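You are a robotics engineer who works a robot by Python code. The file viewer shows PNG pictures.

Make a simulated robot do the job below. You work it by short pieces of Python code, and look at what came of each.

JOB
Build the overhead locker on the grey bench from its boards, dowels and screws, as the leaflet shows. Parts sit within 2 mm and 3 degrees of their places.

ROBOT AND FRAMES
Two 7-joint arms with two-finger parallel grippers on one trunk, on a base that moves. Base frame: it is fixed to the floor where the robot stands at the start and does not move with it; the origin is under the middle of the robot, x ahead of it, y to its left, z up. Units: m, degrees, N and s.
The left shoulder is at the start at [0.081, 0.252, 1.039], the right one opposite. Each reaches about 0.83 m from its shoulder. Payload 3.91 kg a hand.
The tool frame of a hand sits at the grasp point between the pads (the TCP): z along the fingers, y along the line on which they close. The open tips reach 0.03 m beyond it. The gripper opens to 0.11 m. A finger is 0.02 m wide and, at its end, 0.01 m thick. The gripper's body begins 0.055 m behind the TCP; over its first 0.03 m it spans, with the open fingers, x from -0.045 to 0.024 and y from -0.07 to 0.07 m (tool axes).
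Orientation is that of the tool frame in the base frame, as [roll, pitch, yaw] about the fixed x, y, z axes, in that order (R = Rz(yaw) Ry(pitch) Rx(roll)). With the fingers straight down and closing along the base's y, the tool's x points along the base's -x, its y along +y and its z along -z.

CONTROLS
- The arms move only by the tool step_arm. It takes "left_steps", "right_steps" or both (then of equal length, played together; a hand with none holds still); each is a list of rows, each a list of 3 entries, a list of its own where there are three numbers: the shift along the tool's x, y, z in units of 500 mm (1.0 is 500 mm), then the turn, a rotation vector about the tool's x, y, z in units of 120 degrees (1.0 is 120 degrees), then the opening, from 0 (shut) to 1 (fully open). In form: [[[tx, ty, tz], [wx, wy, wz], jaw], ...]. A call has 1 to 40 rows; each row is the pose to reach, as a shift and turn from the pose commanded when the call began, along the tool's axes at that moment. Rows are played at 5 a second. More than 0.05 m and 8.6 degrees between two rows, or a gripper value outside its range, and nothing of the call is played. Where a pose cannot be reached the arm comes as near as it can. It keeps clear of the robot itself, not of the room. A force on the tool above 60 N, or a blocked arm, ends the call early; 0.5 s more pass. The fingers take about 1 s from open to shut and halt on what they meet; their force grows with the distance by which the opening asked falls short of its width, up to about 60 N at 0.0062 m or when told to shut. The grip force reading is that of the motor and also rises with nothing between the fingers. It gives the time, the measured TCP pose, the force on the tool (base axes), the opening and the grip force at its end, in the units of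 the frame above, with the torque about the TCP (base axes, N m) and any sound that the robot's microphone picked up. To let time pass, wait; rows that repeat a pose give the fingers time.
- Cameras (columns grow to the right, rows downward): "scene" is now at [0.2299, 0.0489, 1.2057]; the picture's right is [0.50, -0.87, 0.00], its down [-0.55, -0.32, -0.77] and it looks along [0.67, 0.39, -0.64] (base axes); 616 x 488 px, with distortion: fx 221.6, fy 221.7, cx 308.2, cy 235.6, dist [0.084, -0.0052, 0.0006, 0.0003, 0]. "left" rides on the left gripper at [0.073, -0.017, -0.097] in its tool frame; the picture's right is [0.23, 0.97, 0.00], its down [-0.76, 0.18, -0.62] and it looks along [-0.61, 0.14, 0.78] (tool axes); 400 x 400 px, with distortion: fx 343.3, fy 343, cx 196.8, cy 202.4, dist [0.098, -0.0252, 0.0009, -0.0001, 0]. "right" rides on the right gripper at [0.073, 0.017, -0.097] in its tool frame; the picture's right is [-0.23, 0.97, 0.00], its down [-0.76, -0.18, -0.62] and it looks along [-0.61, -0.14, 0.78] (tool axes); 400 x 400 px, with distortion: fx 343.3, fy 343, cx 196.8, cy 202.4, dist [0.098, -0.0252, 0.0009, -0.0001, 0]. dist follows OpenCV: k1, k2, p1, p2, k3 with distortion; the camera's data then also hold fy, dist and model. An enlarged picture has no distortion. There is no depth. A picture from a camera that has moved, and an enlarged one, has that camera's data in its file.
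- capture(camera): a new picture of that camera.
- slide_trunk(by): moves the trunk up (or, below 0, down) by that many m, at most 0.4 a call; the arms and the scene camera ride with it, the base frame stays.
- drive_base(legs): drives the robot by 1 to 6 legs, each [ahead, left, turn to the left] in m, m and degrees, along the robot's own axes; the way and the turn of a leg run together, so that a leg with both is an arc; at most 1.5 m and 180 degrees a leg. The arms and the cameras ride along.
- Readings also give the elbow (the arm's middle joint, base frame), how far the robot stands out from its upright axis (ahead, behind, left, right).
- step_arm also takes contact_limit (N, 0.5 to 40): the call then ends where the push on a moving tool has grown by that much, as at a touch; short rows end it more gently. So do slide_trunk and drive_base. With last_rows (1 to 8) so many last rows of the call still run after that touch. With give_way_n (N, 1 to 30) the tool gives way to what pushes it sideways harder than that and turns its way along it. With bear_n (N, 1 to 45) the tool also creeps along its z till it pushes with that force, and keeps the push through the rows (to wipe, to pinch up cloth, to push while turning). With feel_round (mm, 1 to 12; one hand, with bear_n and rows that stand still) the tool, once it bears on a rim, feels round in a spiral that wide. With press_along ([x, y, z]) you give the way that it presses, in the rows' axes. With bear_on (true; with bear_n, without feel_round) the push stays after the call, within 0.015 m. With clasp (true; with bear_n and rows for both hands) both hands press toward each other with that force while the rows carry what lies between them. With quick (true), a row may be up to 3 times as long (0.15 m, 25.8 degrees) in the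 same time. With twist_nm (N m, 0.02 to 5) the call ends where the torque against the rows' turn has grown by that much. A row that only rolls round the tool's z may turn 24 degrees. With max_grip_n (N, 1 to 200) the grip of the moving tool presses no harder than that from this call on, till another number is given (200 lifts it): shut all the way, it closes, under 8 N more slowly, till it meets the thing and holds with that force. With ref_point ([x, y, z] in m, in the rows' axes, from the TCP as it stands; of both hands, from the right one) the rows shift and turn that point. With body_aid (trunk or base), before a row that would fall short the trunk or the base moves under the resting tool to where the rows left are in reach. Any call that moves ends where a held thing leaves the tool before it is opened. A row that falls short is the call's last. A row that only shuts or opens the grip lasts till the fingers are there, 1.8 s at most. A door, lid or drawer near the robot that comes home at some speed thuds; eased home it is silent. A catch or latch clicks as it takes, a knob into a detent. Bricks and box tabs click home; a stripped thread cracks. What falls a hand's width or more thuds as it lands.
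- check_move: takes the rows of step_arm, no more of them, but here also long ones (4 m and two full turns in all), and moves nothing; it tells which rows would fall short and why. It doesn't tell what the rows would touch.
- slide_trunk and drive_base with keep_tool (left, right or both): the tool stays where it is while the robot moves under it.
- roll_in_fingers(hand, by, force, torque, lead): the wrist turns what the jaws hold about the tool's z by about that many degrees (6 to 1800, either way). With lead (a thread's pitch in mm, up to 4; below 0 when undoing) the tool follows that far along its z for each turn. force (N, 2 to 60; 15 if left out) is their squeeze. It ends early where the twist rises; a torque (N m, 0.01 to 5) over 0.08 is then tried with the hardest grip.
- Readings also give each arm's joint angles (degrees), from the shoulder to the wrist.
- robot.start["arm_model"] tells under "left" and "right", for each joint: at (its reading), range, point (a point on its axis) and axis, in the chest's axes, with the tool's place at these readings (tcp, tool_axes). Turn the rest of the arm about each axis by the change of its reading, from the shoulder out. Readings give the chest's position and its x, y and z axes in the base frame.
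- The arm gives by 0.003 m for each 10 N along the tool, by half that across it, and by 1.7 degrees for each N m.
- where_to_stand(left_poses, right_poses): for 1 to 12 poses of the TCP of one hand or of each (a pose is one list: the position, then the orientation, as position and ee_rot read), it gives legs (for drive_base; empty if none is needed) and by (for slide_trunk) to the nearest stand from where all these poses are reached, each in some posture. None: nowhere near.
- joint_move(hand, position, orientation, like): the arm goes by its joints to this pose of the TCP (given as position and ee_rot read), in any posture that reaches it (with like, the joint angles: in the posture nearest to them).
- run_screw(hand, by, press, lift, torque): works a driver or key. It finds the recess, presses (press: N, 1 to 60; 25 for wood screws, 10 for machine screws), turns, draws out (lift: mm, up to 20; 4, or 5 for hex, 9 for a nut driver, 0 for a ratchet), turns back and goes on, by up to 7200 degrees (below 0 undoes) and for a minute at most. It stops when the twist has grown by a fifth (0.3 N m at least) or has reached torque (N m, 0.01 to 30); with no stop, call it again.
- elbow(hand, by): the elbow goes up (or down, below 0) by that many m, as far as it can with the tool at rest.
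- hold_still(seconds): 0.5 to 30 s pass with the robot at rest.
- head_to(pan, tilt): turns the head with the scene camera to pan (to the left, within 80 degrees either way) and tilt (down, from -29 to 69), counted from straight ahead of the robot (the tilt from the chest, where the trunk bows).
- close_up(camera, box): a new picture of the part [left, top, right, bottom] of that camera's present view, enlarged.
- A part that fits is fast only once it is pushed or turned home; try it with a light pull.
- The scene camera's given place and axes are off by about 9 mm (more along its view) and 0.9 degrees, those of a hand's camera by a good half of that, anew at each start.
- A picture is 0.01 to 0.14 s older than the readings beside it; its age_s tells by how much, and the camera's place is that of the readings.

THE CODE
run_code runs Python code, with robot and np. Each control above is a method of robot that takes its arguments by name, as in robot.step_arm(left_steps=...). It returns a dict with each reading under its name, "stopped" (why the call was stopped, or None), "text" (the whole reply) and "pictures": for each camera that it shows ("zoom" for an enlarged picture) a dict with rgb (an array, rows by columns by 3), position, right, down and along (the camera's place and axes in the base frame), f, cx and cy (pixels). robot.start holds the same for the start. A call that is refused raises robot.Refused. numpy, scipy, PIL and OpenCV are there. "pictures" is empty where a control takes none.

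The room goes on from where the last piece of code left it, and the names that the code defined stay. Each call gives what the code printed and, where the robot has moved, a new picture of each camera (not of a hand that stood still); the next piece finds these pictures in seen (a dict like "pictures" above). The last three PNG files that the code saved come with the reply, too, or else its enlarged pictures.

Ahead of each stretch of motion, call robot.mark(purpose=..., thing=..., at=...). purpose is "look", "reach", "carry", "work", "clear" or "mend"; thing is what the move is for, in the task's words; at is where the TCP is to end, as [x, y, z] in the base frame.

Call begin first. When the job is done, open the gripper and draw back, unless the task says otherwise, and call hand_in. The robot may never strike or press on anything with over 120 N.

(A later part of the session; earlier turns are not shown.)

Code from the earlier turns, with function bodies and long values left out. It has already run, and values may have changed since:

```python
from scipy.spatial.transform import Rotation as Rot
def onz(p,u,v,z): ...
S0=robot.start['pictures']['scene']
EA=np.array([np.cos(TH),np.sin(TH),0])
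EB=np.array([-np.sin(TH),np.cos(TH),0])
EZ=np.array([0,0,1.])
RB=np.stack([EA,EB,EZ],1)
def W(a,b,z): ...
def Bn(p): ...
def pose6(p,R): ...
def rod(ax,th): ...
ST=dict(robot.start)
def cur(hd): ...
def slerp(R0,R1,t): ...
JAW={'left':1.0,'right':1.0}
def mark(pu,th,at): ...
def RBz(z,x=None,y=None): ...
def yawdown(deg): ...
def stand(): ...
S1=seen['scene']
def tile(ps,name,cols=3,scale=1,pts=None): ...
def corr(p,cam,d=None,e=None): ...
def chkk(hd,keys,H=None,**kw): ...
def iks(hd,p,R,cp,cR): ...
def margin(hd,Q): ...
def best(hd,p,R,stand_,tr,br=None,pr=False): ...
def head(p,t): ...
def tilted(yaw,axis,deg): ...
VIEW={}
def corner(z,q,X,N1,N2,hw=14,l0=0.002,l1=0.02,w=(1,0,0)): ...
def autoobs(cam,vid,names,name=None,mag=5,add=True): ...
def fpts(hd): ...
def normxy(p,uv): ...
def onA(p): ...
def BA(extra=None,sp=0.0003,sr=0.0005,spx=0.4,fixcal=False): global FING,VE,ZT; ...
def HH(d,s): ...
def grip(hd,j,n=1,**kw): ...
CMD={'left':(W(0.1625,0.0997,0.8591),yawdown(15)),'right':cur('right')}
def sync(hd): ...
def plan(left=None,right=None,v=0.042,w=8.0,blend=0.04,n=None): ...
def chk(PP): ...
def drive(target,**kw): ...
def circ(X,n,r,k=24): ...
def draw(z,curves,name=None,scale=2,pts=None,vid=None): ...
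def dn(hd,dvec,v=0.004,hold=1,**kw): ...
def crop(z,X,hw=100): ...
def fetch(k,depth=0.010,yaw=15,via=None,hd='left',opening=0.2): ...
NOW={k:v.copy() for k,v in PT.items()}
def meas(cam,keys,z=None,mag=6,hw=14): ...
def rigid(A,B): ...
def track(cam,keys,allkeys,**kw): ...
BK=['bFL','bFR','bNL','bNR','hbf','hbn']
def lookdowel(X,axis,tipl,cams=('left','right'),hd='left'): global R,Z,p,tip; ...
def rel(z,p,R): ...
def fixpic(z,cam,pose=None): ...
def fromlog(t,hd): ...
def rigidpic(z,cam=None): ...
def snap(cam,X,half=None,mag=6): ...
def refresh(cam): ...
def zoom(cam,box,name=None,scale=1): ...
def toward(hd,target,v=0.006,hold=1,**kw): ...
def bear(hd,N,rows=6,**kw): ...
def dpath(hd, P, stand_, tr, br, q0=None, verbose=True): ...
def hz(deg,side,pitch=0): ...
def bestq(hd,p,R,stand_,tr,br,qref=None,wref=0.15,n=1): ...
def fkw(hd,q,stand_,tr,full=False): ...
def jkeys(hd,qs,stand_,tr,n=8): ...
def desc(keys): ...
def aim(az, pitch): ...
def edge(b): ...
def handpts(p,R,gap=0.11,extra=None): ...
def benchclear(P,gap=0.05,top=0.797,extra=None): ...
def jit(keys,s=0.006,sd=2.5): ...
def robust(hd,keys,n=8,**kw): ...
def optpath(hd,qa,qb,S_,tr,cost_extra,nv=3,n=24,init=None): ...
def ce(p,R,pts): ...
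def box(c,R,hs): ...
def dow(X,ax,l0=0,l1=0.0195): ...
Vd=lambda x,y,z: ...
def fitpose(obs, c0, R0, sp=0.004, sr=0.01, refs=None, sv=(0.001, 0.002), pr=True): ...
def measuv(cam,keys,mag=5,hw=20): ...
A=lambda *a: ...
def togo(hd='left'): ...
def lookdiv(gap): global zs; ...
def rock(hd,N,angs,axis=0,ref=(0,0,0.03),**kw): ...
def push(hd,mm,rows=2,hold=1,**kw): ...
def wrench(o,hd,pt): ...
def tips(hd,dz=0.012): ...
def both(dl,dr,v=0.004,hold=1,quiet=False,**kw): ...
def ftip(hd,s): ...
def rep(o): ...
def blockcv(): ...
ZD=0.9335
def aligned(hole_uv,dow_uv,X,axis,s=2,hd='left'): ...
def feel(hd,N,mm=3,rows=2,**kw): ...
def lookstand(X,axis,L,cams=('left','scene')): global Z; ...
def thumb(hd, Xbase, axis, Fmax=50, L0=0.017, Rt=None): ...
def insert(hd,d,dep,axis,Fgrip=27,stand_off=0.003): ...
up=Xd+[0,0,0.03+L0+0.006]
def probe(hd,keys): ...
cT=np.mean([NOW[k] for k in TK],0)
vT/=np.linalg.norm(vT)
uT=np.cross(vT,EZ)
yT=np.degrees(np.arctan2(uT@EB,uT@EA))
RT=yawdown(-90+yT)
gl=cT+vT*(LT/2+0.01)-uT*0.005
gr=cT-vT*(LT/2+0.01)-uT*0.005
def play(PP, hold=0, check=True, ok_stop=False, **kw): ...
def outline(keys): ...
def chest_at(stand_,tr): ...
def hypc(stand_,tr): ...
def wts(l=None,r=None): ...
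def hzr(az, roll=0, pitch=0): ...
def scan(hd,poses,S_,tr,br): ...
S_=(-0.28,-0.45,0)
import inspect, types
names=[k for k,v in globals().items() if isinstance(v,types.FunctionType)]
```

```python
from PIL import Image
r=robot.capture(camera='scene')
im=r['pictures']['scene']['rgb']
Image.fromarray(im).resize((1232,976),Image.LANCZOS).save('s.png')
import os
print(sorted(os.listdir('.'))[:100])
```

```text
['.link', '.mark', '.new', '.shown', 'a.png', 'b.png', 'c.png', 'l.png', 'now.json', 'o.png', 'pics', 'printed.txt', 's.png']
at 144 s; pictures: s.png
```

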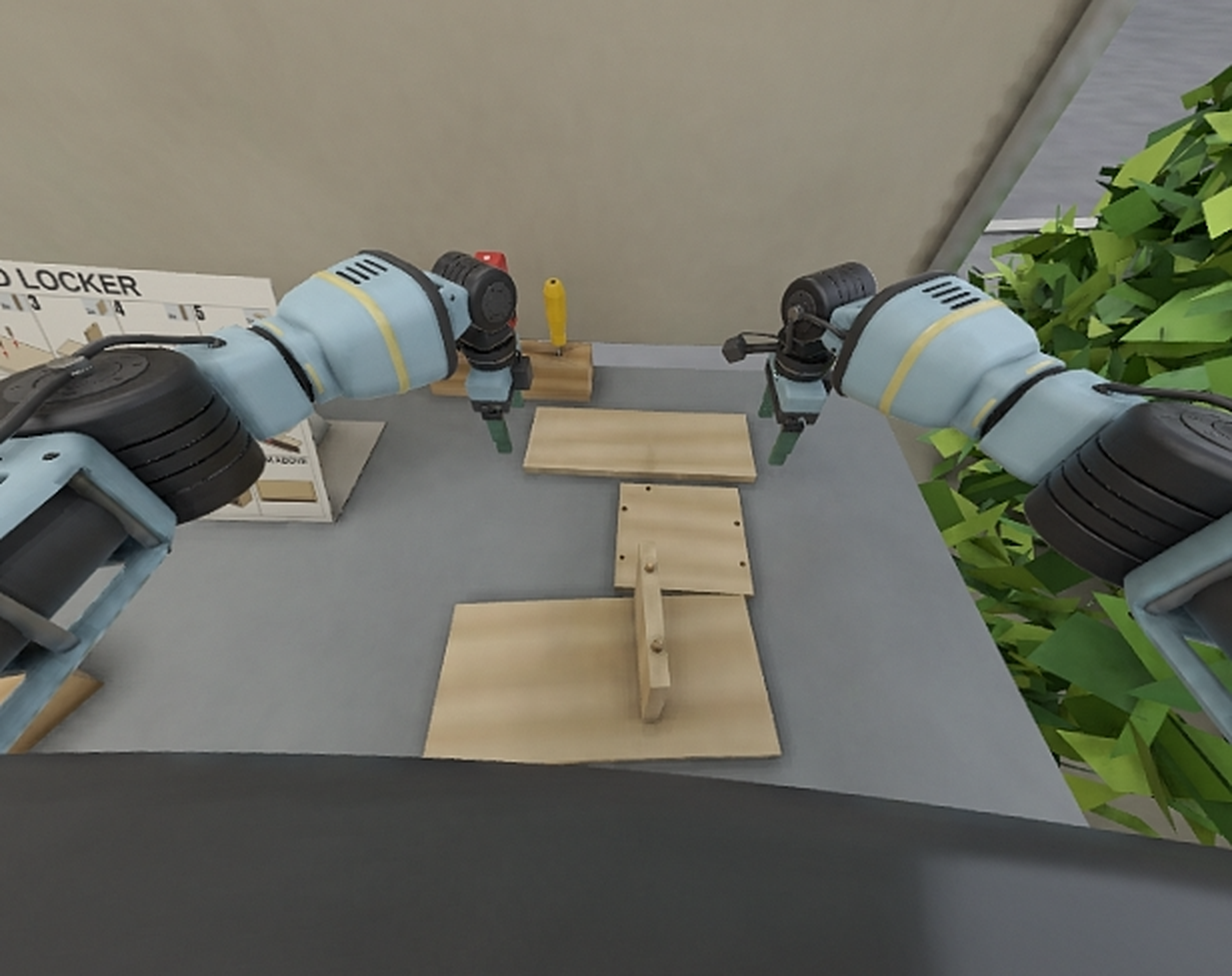

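```python
ims=[Image.open('pics/%03d_zoom.png'%i) for i in list(range(2,10))+list(range(25,35))]
print([i.size for i in ims])
def til(ims,name,cols):
    w=max(i.width for i in ims);hh=max(i.height for i in ims); rows=(len(ims)+cols-1)//cols
    T=Image.new('RGB',(w*cols,hh*rows))
    for i,im in enumerate(ims): T.paste(im,((i%cols)*w,(i//cols)*hh))
    T.save(name)
til(ims[:6],'a.png',3); til(ims[6:12],'b.png',3); til(ims[12:],'c.png',3)
```

```text
[(616, 488), (616, 488), (616, 488), (616, 488), (616, 488), (616, 488), (616, 488), (400, 400), (616, 488), (616, 488), (616, 488), (616, 488), (616, 488), (616, 488), (400, 400), (400, 400), (400, 400), (400, 400)]
at 144 s; pictures: a.png, b.png, c.png
```

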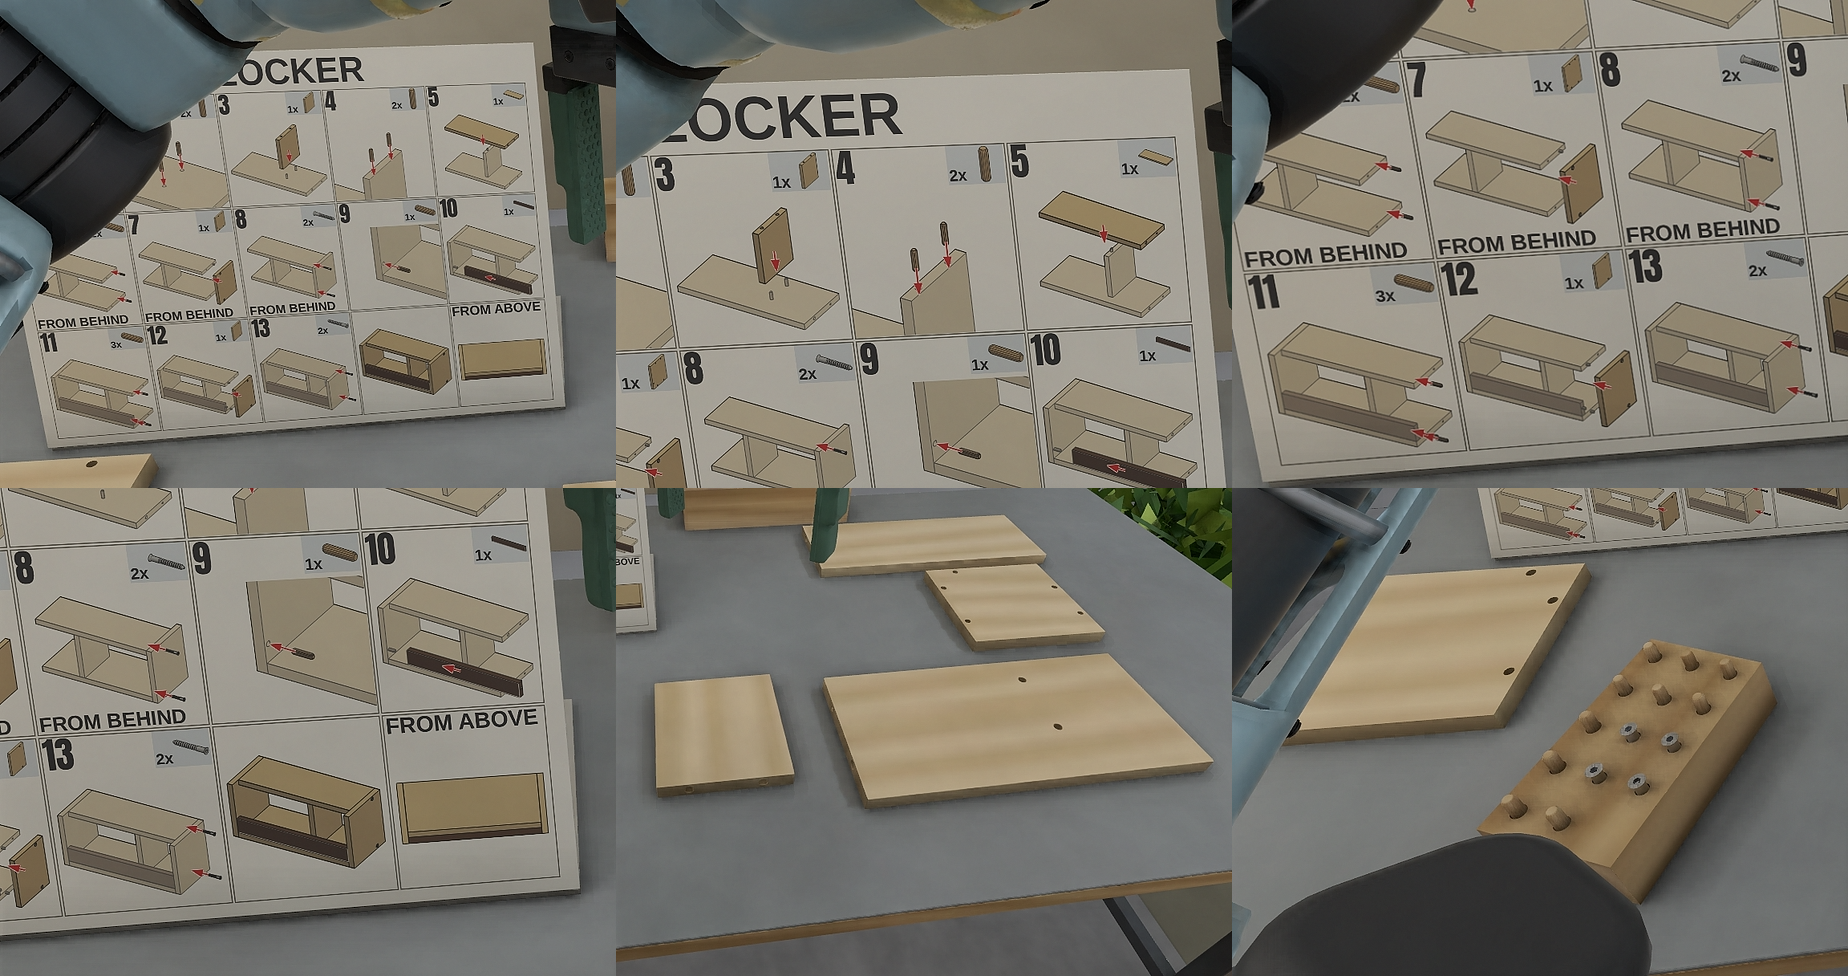

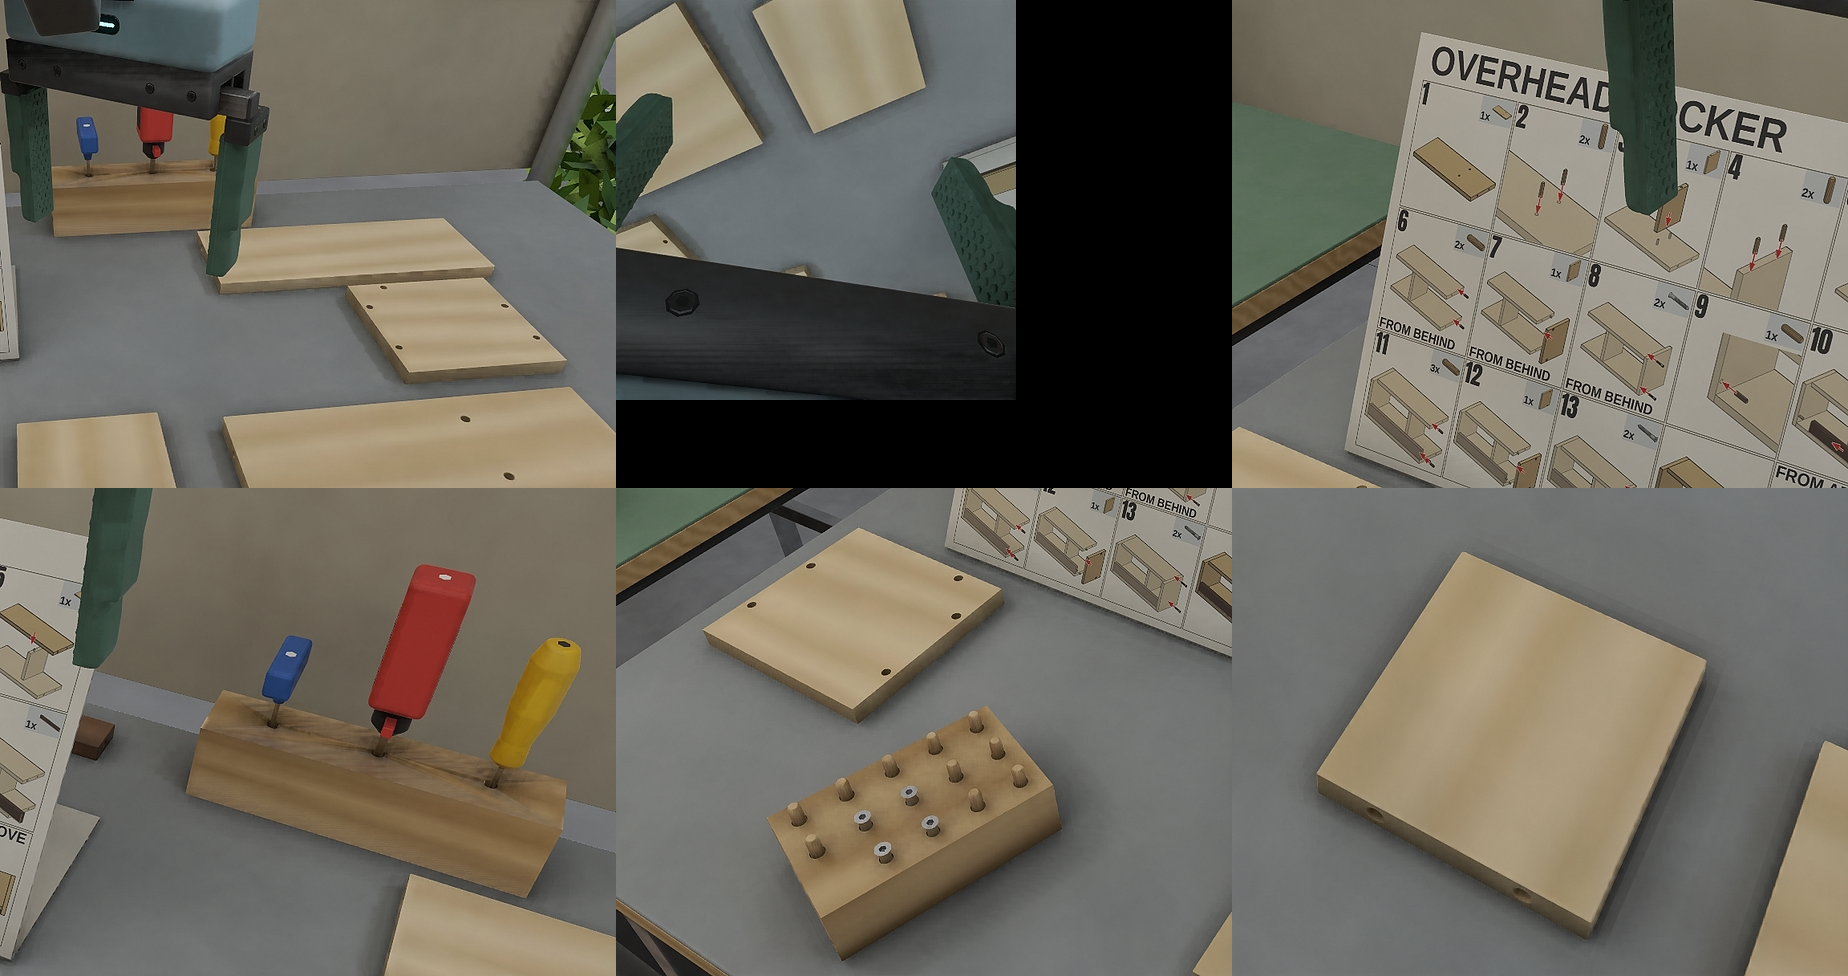

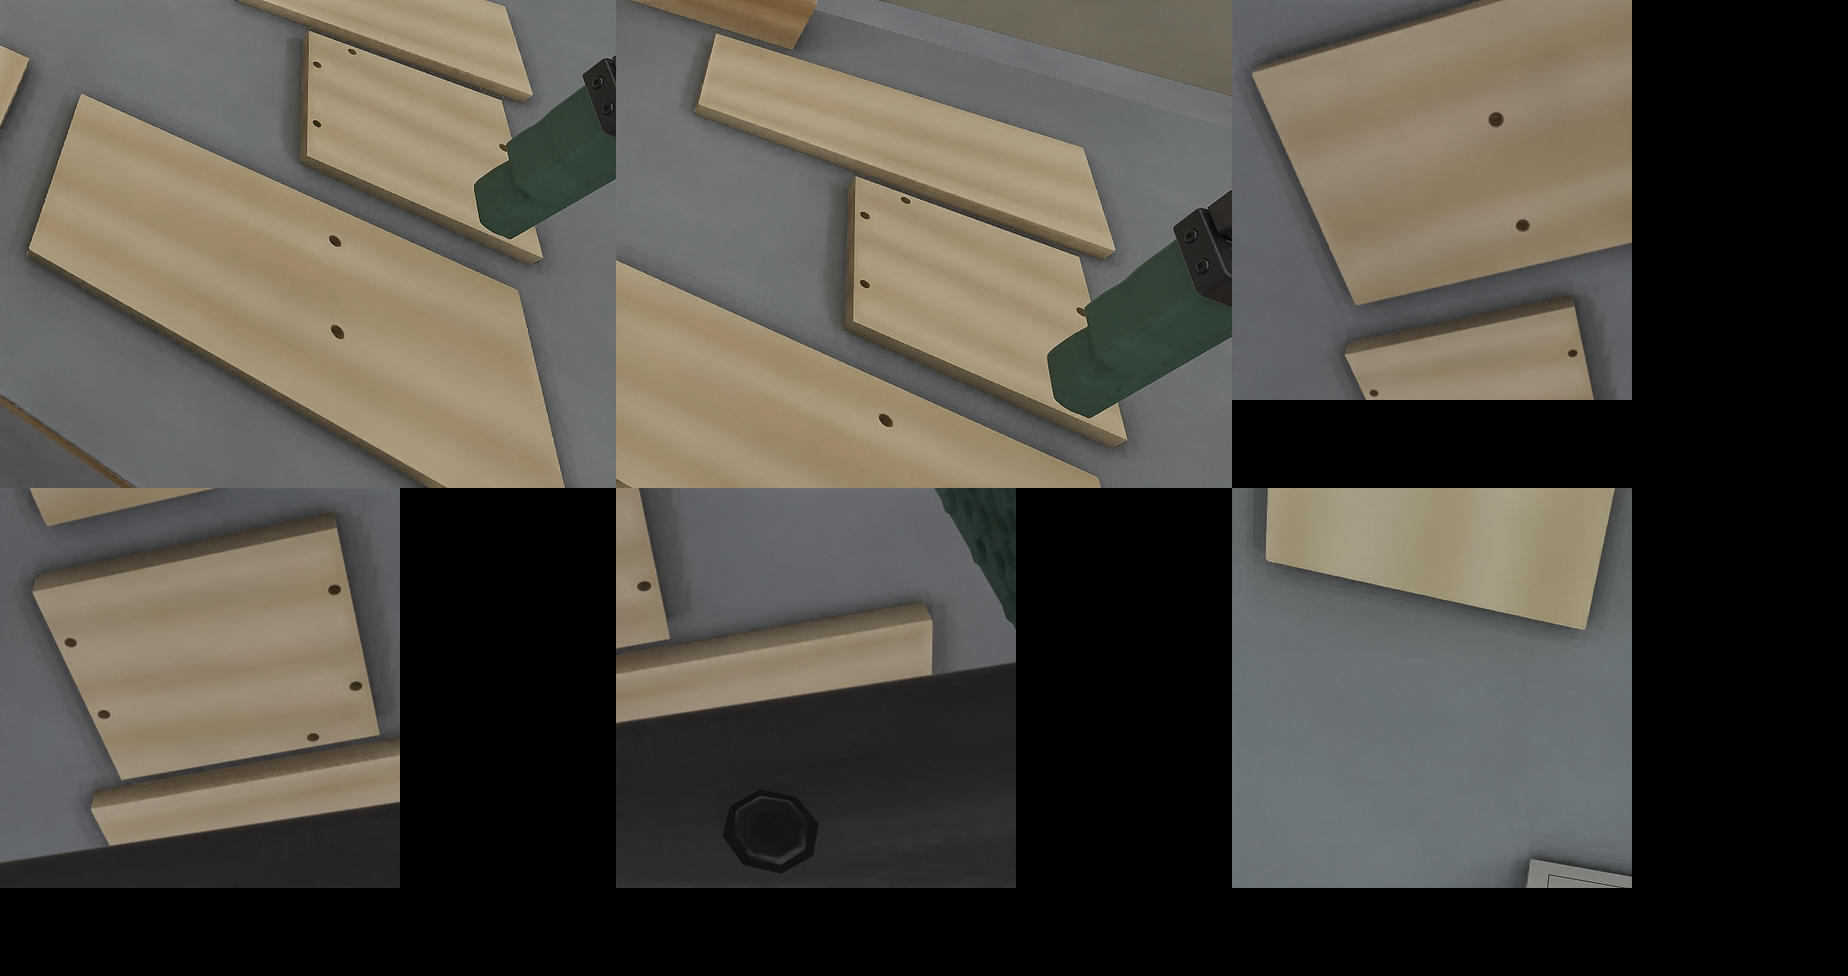

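```python
import time
for c in ('scene','left','right'): refresh(c)
dv=(NOW['hbf']+NOW['hbn'])/2; ax=(NOW['hbf']-NOW['hbn']); ax/=np.linalg.norm(ax); yA=np.degrees(np.arctan2(ax@EB,ax@EA)); print(Bn(dv),yA)
RA=RB@rod(EZ,np.radians(yA))
z=snap('scene',dv+[0,0,0.05],mag=2.5)
cv=[outline(['bFL','bFR','bNR','bNL']),box(dv+[0,0,0.069],RA,np.array([.065,.008,.069])),outline(['rFL','rFR','rNR','rNL'])]
draw(z,cv,'a.png',2)
ims=[draw(VIEW[c],[outline(['tFL','tFR','tNR','tNL'])],None,2) for c in('left','right')]
tile(ims,'b.png',2)
print(ST['left_joint angles'],ST['right_joint angles'],Bn(ST['left_elbow']),Bn(ST['right_elbow']))
```

```text
[ 0.217  -0.4818  0.795 ] 5.797842096818412
[105.0, 19.6, -86.6, 51.8, 82.0, -82.9, -56.6] [103.0, 17.7, -81.4, 48.2, -102.4, 85.0, -60.6] [ 0.2567 -0.1308  1.08  ] [ 0.2613 -0.7904  1.0723]
at 144 s; pictures: a.png, b.png
```

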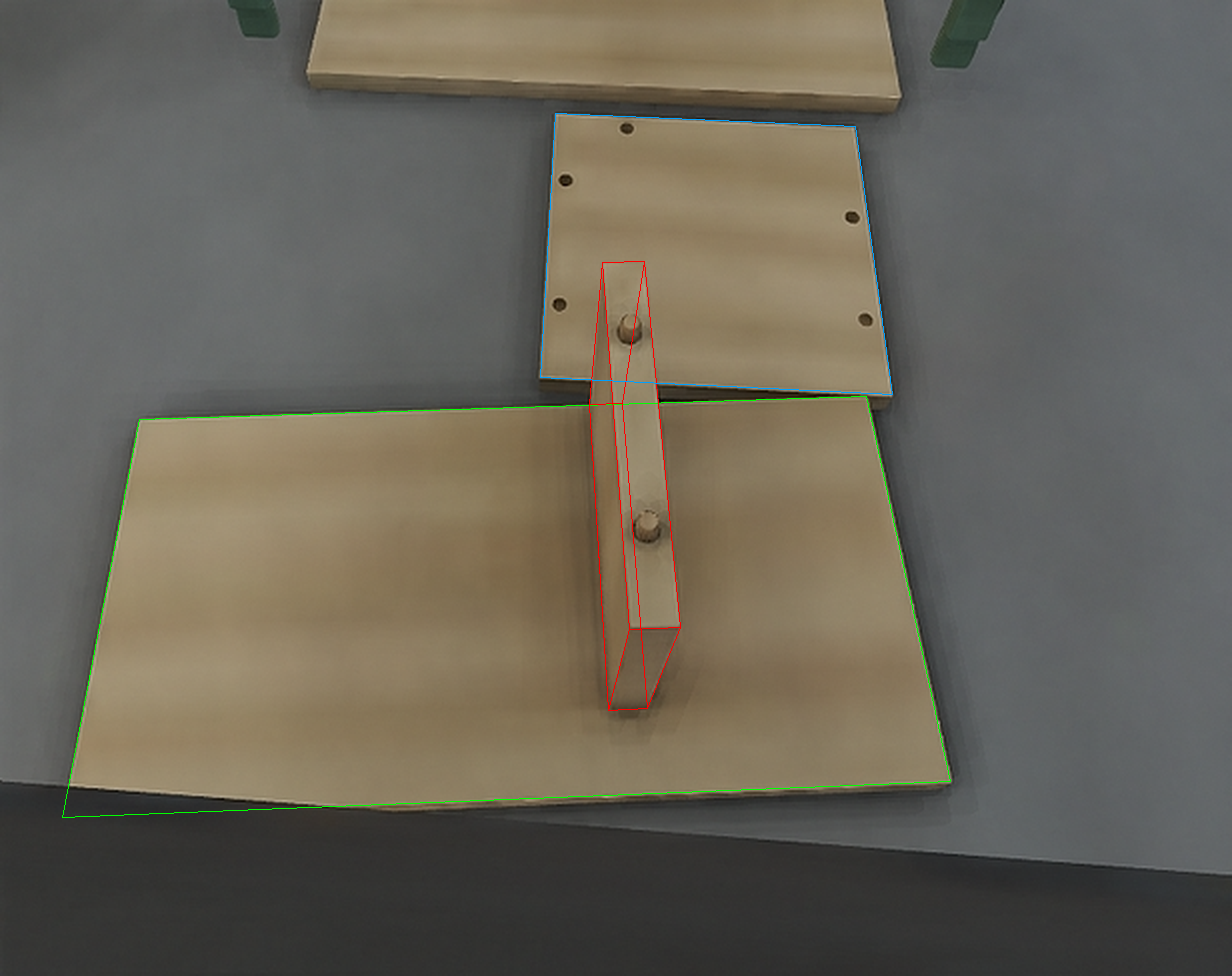

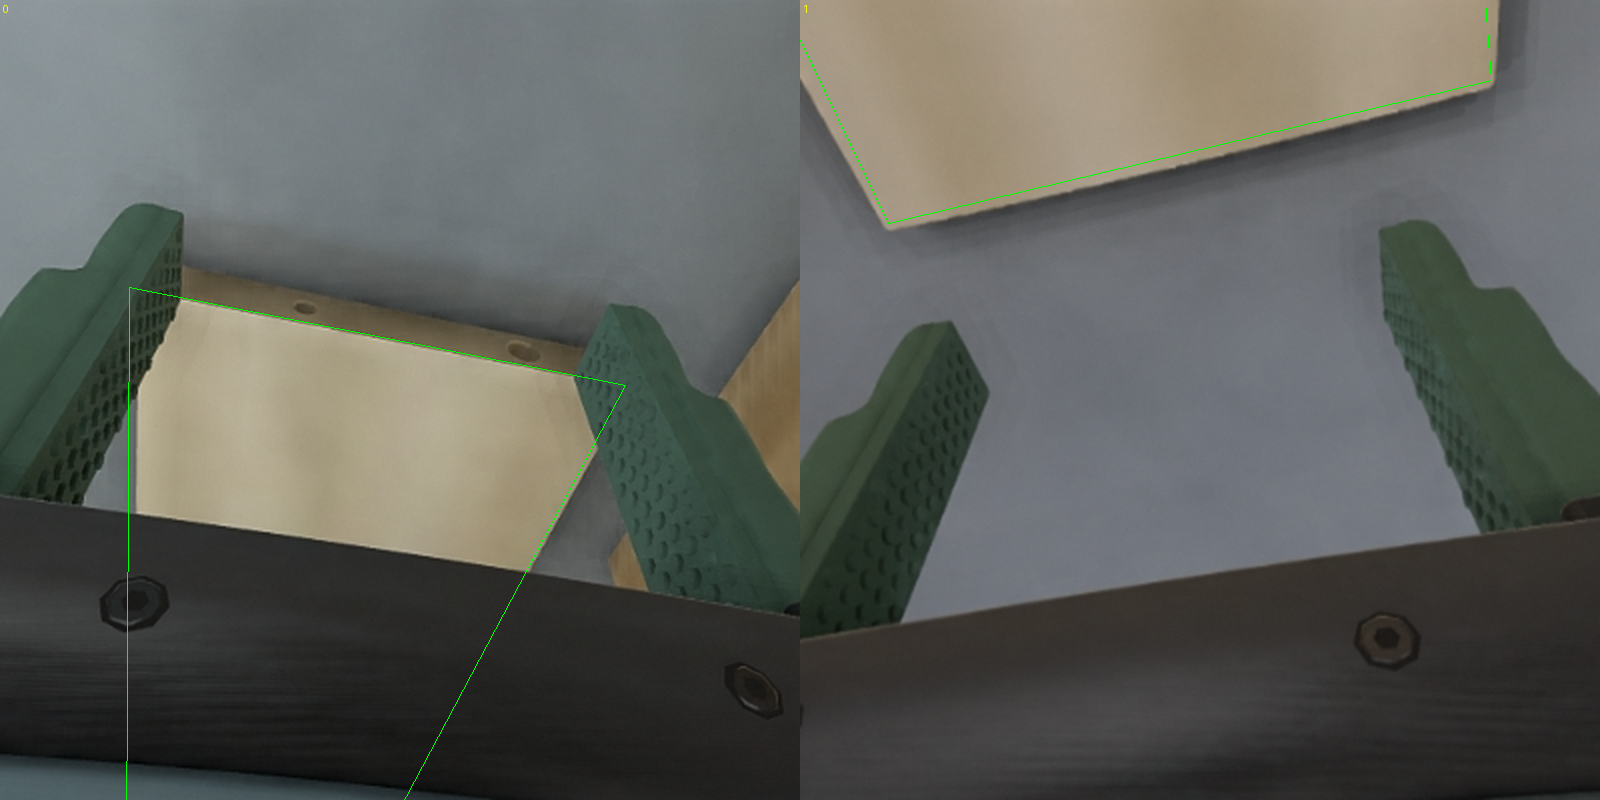

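```python
g=dv-ax*0.008; g[2]=ZD-0.022
Rg=yawdown(yA)
k1=[(CMD['right'][0]+[0,0,0.05]-EA*0.01,None,0.7,0.05),(W(0.36,-0.56,1.0),yawdown(-40),0.5,0.08),(g+[0,0,0.085],Rg,0.36,0.035),(g,Rg,0.36)]
print(chkk('right',k1), robust('right',k1))
yN=yT-180
dvN=W(0.165,-0.416,0.795); axN=RB@rod(EZ,np.radians(yN))@[1,0,0]
g2=dvN-axN*0.008; g2[2]=g[2]
up=np.array([0,0,0.035])
k2=[(g+up,Rg,0,0.012),(g+(g2-g)*0.33+up,yawdown(yA+(yN-yA)/3),0),(g+(g2-g)*0.67+up,yawdown(yA+(yN-yA)*2/3),0),(g2+up,yawdown(yN),0,0.012),(g2+[0,0,0.004],yawdown(yN),0)]
print(chkk('right',k1+k2), robust('right',k1+k2))
print(Bn(g),Bn(g2))
```

```text
Traceback (most recent call last):
  File "code101", line 5, in <module>
    print(chkk('right',k1), robust('right',k1))
                            ~~~~~~^^^^^^^^^^^^
  File "code46", line 5, in robust
    def robust(hd,keys,n=8,**kw): return sum('every row' in chk(plan(**{hd:jit(keys)},**kw)) for _ in range(n))
                                         ~~~^^^^^^^^^^^^^^^^^^^^^^^^^^^^^^^^^^^^^^^^^^^^^^^^^^^^^^^^^^^^^^^^^^^
  File "code46", line 5, in <genexpr>
    def robust(hd,keys,n=8,**kw): return sum('every row' in chk(plan(**{hd:jit(keys)},**kw)) for _ in range(n))
                                                                           ~~~^^^^^^
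  File "code46", line 4, in jit
    return [(k[0]+rng.normal(0,s,3),Rot.from_rotvec(np.radians(rng.normal(0,sd,3))).as_matrix()@k[1])+tuple(k[2:]) for k in keys[:-1]]+[keys[-1]]
                                    ~~~~~~~~~~~~~~~~~~~~~~~~~~~~~~~~~~~~~~~~~~~~~~~~~~~~~~~~~~~^~~~~
ValueError: matmul: Input operand 1 does not have enough dimensions (has 0, gufunc core with signature (n?,k),(k,m?)->(n?,m?) requires 1)
at 144 s; pictures: scene
```

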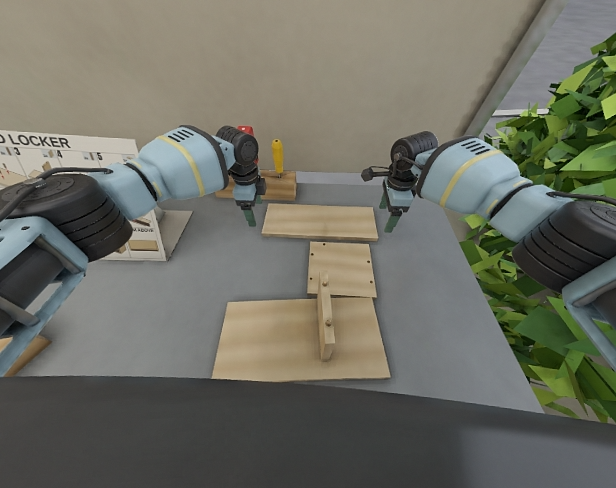

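```python
k1=[(CMD['right'][0]+[0,0,0.05]-EA*0.01,CMD['right'][1],0.7,0.05),(W(0.36,-0.56,1.0),yawdown(-40),0.5,0.08),(g+[0,0,0.085],Rg,0.36,0.035),(g,Rg,0.36)]
print(chkk('right',k1), robust('right',k1))
yN=yT-180
dvN=W(0.165,-0.416,0.795); axN=RB@rod(EZ,np.radians(yN))@[1,0,0]
g2=dvN-axN*0.008; g2[2]=g[2]
up=np.array([0,0,0.035])
k2=[(g+up,Rg,0,0.012),(g+(g2-g)*0.33+up,yawdown(yA+(yN-yA)/3),0),(g+(g2-g)*0.67+up,yawdown(yA+(yN-yA)*2/3),0),(g2+up,yawdown(yN),0,0.012),(g2+[0,0,0.004],yawdown(yN),0)]
print(chkk('right',k1+k2), robust('right',k1+k2))
print(Bn(g),Bn(g2))
```

```text
every row is in reach 8
every row is in reach 8
[ 0.209  -0.4826  0.9115] [ 0.173  -0.4159  0.9115]
at 144 s; pictures: scene
```

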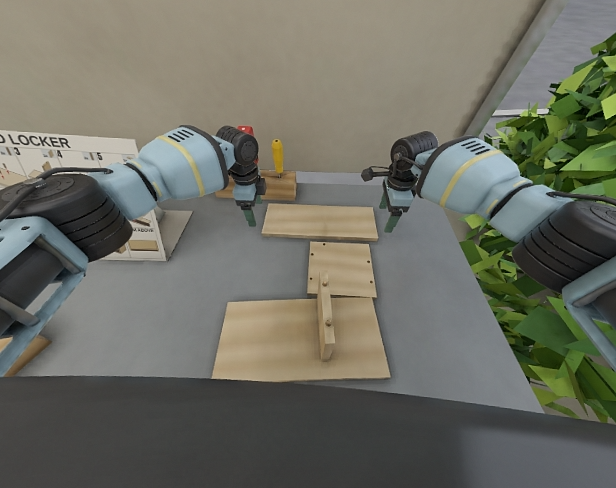

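```python
mark('reach','divider',g)
o=play(plan(right=k1),hold=1)
```

```text
t 147.5 stopped: None
right B [ 0.2091 -0.4821  0.9105] rpyB [ 179.8    0.2 -174. ] F [ 0.3  0.  -0.8] T [-0.   -0.02  0.  ] gap 0.0397 gf 0.1 q [107.1, 17.0, -89.3, 123.0, -98.8, 93.0, -79.9] elb [ 0.264 -0.784  1.088]
right joints allow a turn about the tool's z of: [250.0, -90.0]|stops so far: 1, the hardest at 118 N
 err mm [ 0.   0.5 -1. ] deg [ 0.22 -0.18  0.2 ]
at 148 s; pictures: scene, right
```

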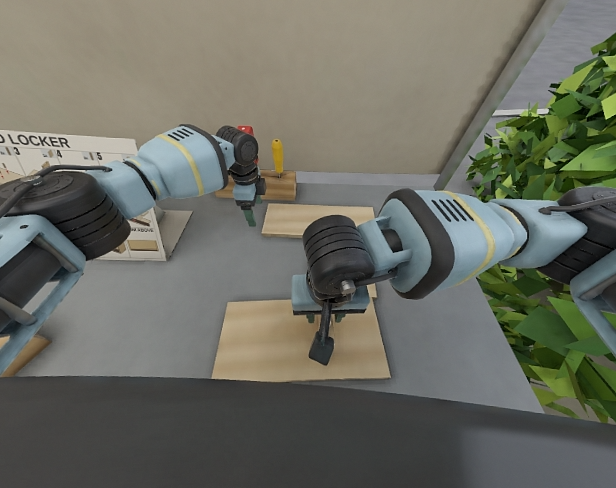

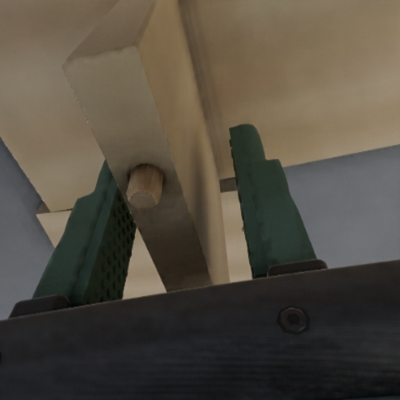

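```python
o=grip('right',0,max_grip_n=200)
assert not o['stopped'] and 0.011<o['right_finger_gap']<0.018
pG,RG=cur('right')
mark('carry','bottom with divider',g2)
o=play(plan(right=k2),hold=1)
```

```text
t 148.3 stopped: None
right B [ 0.2082 -0.4821  0.9114] rpyB [ 179.9    0.1 -174.1] F [-0.2 -0.4 -0.2] T [-0.08 -0.04  0.02] gap 0.0156 gf 59.5 q [107.2, 16.9, -89.2, 123.0, -98.6, 93.2, -79.9] elb [ 0.264 -0.786  1.086]
right joints allow a turn about the tool's z of: [250.0, -90.0]|stops so far: 1, the hardest at 118 N
NOT PLAYED: right hand would fall short: row 25, 26, 27 (row 25: joint 7 at its end; short by 0.003 m and 76.0 degrees; another posture of the arm reaches the last pose)
Traceback (most recent call last):
  File "code104", line 6, in <module>
    o=play(plan(right=k2),hold=1)
  File "code86", line 9, in play
    o=_play(PP,hold,check,**kw)
  File "code24", line 25, in play
    if 'every row' not in t: print('NOT PLAYED:',t); raise RuntimeError('check')
                                                     ^^^^^^^^^^^^^^^^^^^^^^^^^^^
RuntimeError: check
at 148 s; pictures: scene, right
```

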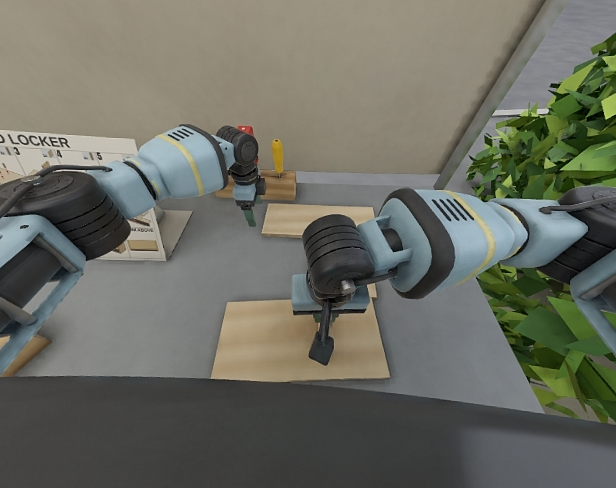

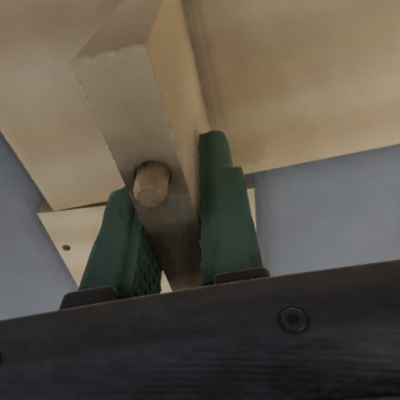

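```python
def torows(base,P):
    p0,R0=base; out=[]; prev=np.zeros(3)
    for p,R,j in P:
        v=np.degrees(Rot.from_matrix(R0.T@R).as_rotvec()); n=np.linalg.norm(v)
        if n>90:
            v2=v*(n-360)/n
            if np.linalg.norm(v2-prev)<np.linalg.norm(v-prev): v=v2
        prev=v
        out.append([[float(x) for x in R0.T@(p-p0)/0.5],[float(x) for x in v/120],float(np.clip(j,0,1))])
    return out
PP=plan(right=k2); print(len(PP['right']),chk(PP))
o=play(PP,hold=1)
```

```text
27 every row is in reach
t 154.4 stopped: None
right B [ 0.1716 -0.4132  0.9173] rpyB [180.   -0.1   1. ] F [ 0.3 -0.1 -8.6] T [ 0.25  0.03 -0.02] gap 0.0156 gf 59.8 q [106.3, 3.3, -88.9, 117.6, -98.7, 95.0, 112.9] elb [ 0.267 -0.706  1.086]
right joints allow a turn about the tool's z of: [60.0, -280.0]|stops so far: 1, the hardest at 118 N
 err mm [-1.4  2.6  1.8] deg [ 0.   -0.1  -0.07]
at 154 s; pictures: scene, right
```

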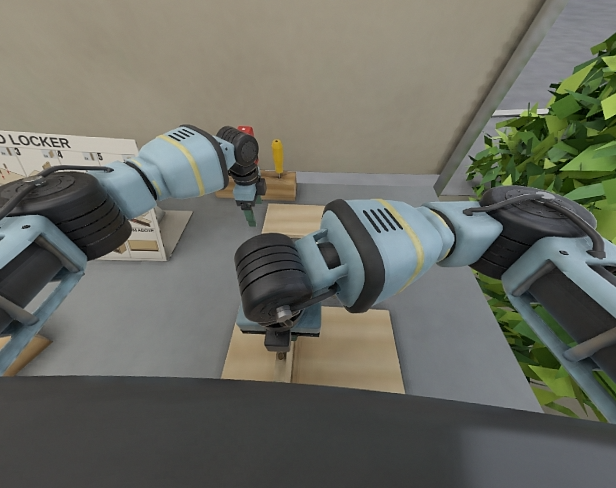

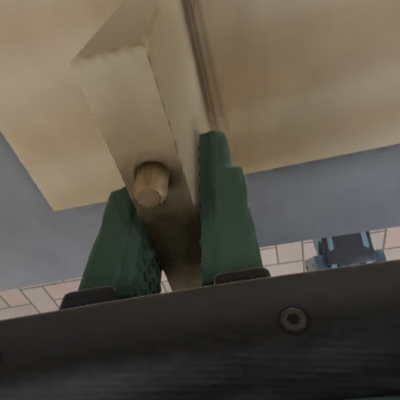

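```python
o=dn('right',[0,0,-0.0075],v=0.004,hold=1)
```

```text
t 155.1 stopped: None
right B [ 0.1737 -0.4139  0.9121] rpyB [179.8   0.3   1.1] F [ 1.5  0.5 -1.7] T [0.17 0.22 0.08] gap 0.0156 gf 60.1 q [105.8, 3.3, -89.5, 117.0, -99.1, 94.7, 112.4] elb [ 0.267 -0.704  1.084]
right joints allow a turn about the tool's z of: [60.0, -280.0]|stops so far: 1, the hardest at 118 N
 err mm [0.7 1.9 4.1] deg [-0.21  0.3   0.03]
at 155 s; pictures: scene, right
```

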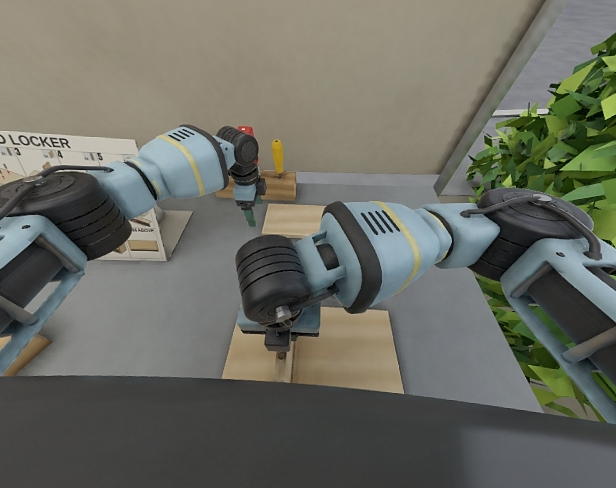

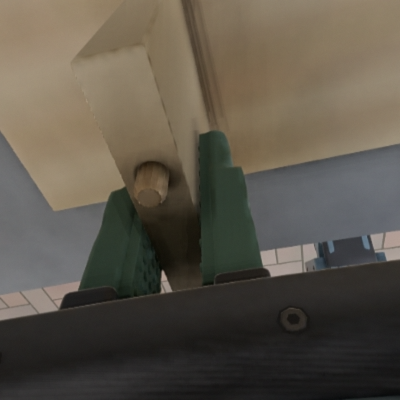

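```python
p1,R1=cur('right'); M=R1@RG.T; th=np.arctan2(M[1,0],M[0,0]); Mz=rod(EZ,th)
print(BK)
for k in BK:
    X=p1+Mz@(NOW[k]-pG); X[2]=NOW[k][2]; NOW[k]=X
print({k:Bn(NOW[k]).round(4).tolist() for k in BK})
print(Bn(gl),Bn(gr),vT@RB,uT@RB)
inw=(gr-gl)/np.linalg.norm(gr-gl)
mark('clear','divider',g2+[0,0,0.09])
o=grip('right',0.36)
hr_=gr-inw*0.010+[0,0,0.006]; hl_=gl-inw*(-0.0)-inw*0.010+[0,0,0.006]; hr_=gr+inw*0.010+[0,0,0.006]
kr=[(g2+[0,0,0.09],yawdown(yN),0.4,0.035),(W(0.36,-0.57,0.99),yawdown(-130),0.6,0.08),(hr_+[0,0,0.06],RT,0.77,0.04),(hr_,RT,0.77)]
mark('reach','top board',hr_)
PP=plan(right=kr); n=len(PP['right']); PL=plan(left=[(hl_,RT,0.77)],n=6)['left']
PP['left']=[(CMD['left'][0],CMD['left'][1],0.77)]*(n-len(PL))+PL
print(Bn(hl_),Bn(hr_))
o=play(PP,hold=2)
```

```text
['bFL', 'bFR', 'bNL', 'bNR', 'hbf', 'hbn']
{'bFL': [0.104, -0.6361, 0.7951], 'bFR': [0.0978, -0.2888, 0.7951], 'bNL': [0.2634, -0.6338, 0.795], 'bNR': [0.2575, -0.2864, 0.795], 'hbf': [0.1298, -0.414, 0.795], 'hbn': [0.1999, -0.4128, 0.795]}
[ 0.5314 -0.2813  0.8121] [ 0.5382 -0.6492  0.8121] [-0.0186  0.9998  0.    ] [0.9998 0.0186 0.    ]
t 156.6 stopped: None
right B [ 0.1738 -0.4134  0.9123] rpyB [179.8   0.3   1.1] F [ 0.1 -1.  -0.6] T [ 0.02 -0.01  0.  ] gap 0.0396 gf 0.1 q [105.8, 3.3, -89.4, 117.0, -99.1, 94.6, 112.3] elb [ 0.267 -0.704  1.084]
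right joints allow a turn about the tool's z of: [60.0, -280.0]|stops so far: 1, the hardest at 118 N
[ 0.5312 -0.2713  0.8181] [ 0.5384 -0.6592  0.8181]
t 160.9 stopped: None
right B [ 0.5371 -0.6572  0.8191] rpyB [-179.9   -0.3   91. ] F [-0.8 -0.5 -0.7] T [ 0.01 -0.01 -0.03] gap 0.0843 gf 0.0 q [102.5, 16.1, -87.1, 45.0, -98.5, 79.9, -61.6] elb [ 0.261 -0.779  1.067]
left B [ 0.5299 -0.2708  0.8187] rpyB [179.9   0.1  91.1] F [ 0.  -0.3 -0.6] T [0.   0.   0.02] gap 0.0847 gf 0.1 q [102.9, 17.8, -88.4, 48.5, 82.2, -79.5, -57.7] elb [ 0.256 -0.14   1.067]
left joints allow a turn about the tool's z of: [110.0, -230.0]|right joints allow a turn about the tool's z of: [230.0, -110.0]|stops so far: 1, the hardest at 118 N
 err mm [-1.3  1.9  1. ] deg [ 0.3   0.11 -0.07]
 err mm [-1.3  0.5  0.6] deg [-0.1  -0.1   0.03]
at 161 s; pictures: scene, right, left
```

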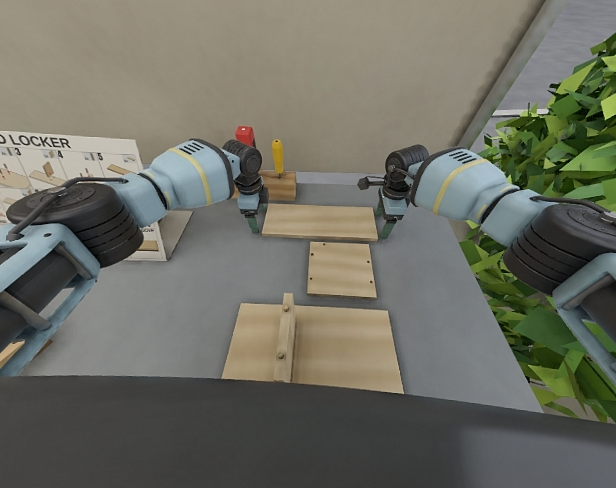

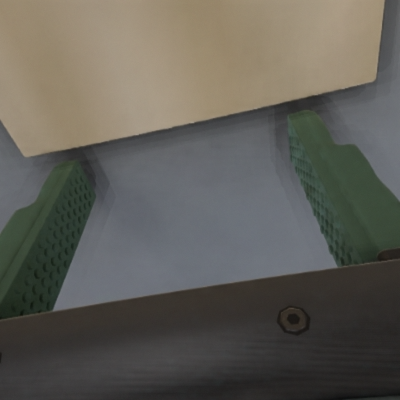

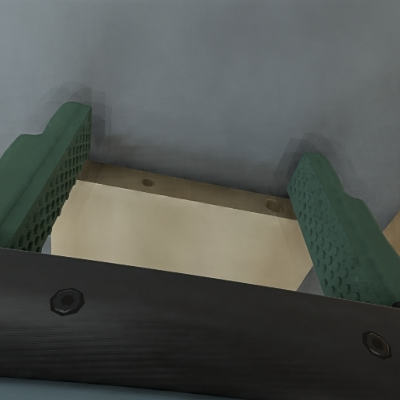

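```python
for c in ('scene','left','right'): refresh(c)
ims=[draw(VIEW[c],[outline(['tFL','tFR','tNR','tNL']),outline(['tFL','tFR','tNR','tNL'])-[0,0,.016]]+tips(c,0),None,2) for c in('left','right')]
tile(ims,'b.png',2)
z=snap('scene',cT,mag=3.5); draw(z,[outline(['tFL','tFR','tNR','tNL'])]+tips('left',0)+tips('right',0),'a.png',2)
```

```text
at 161 s; pictures: b.png, a.png
```

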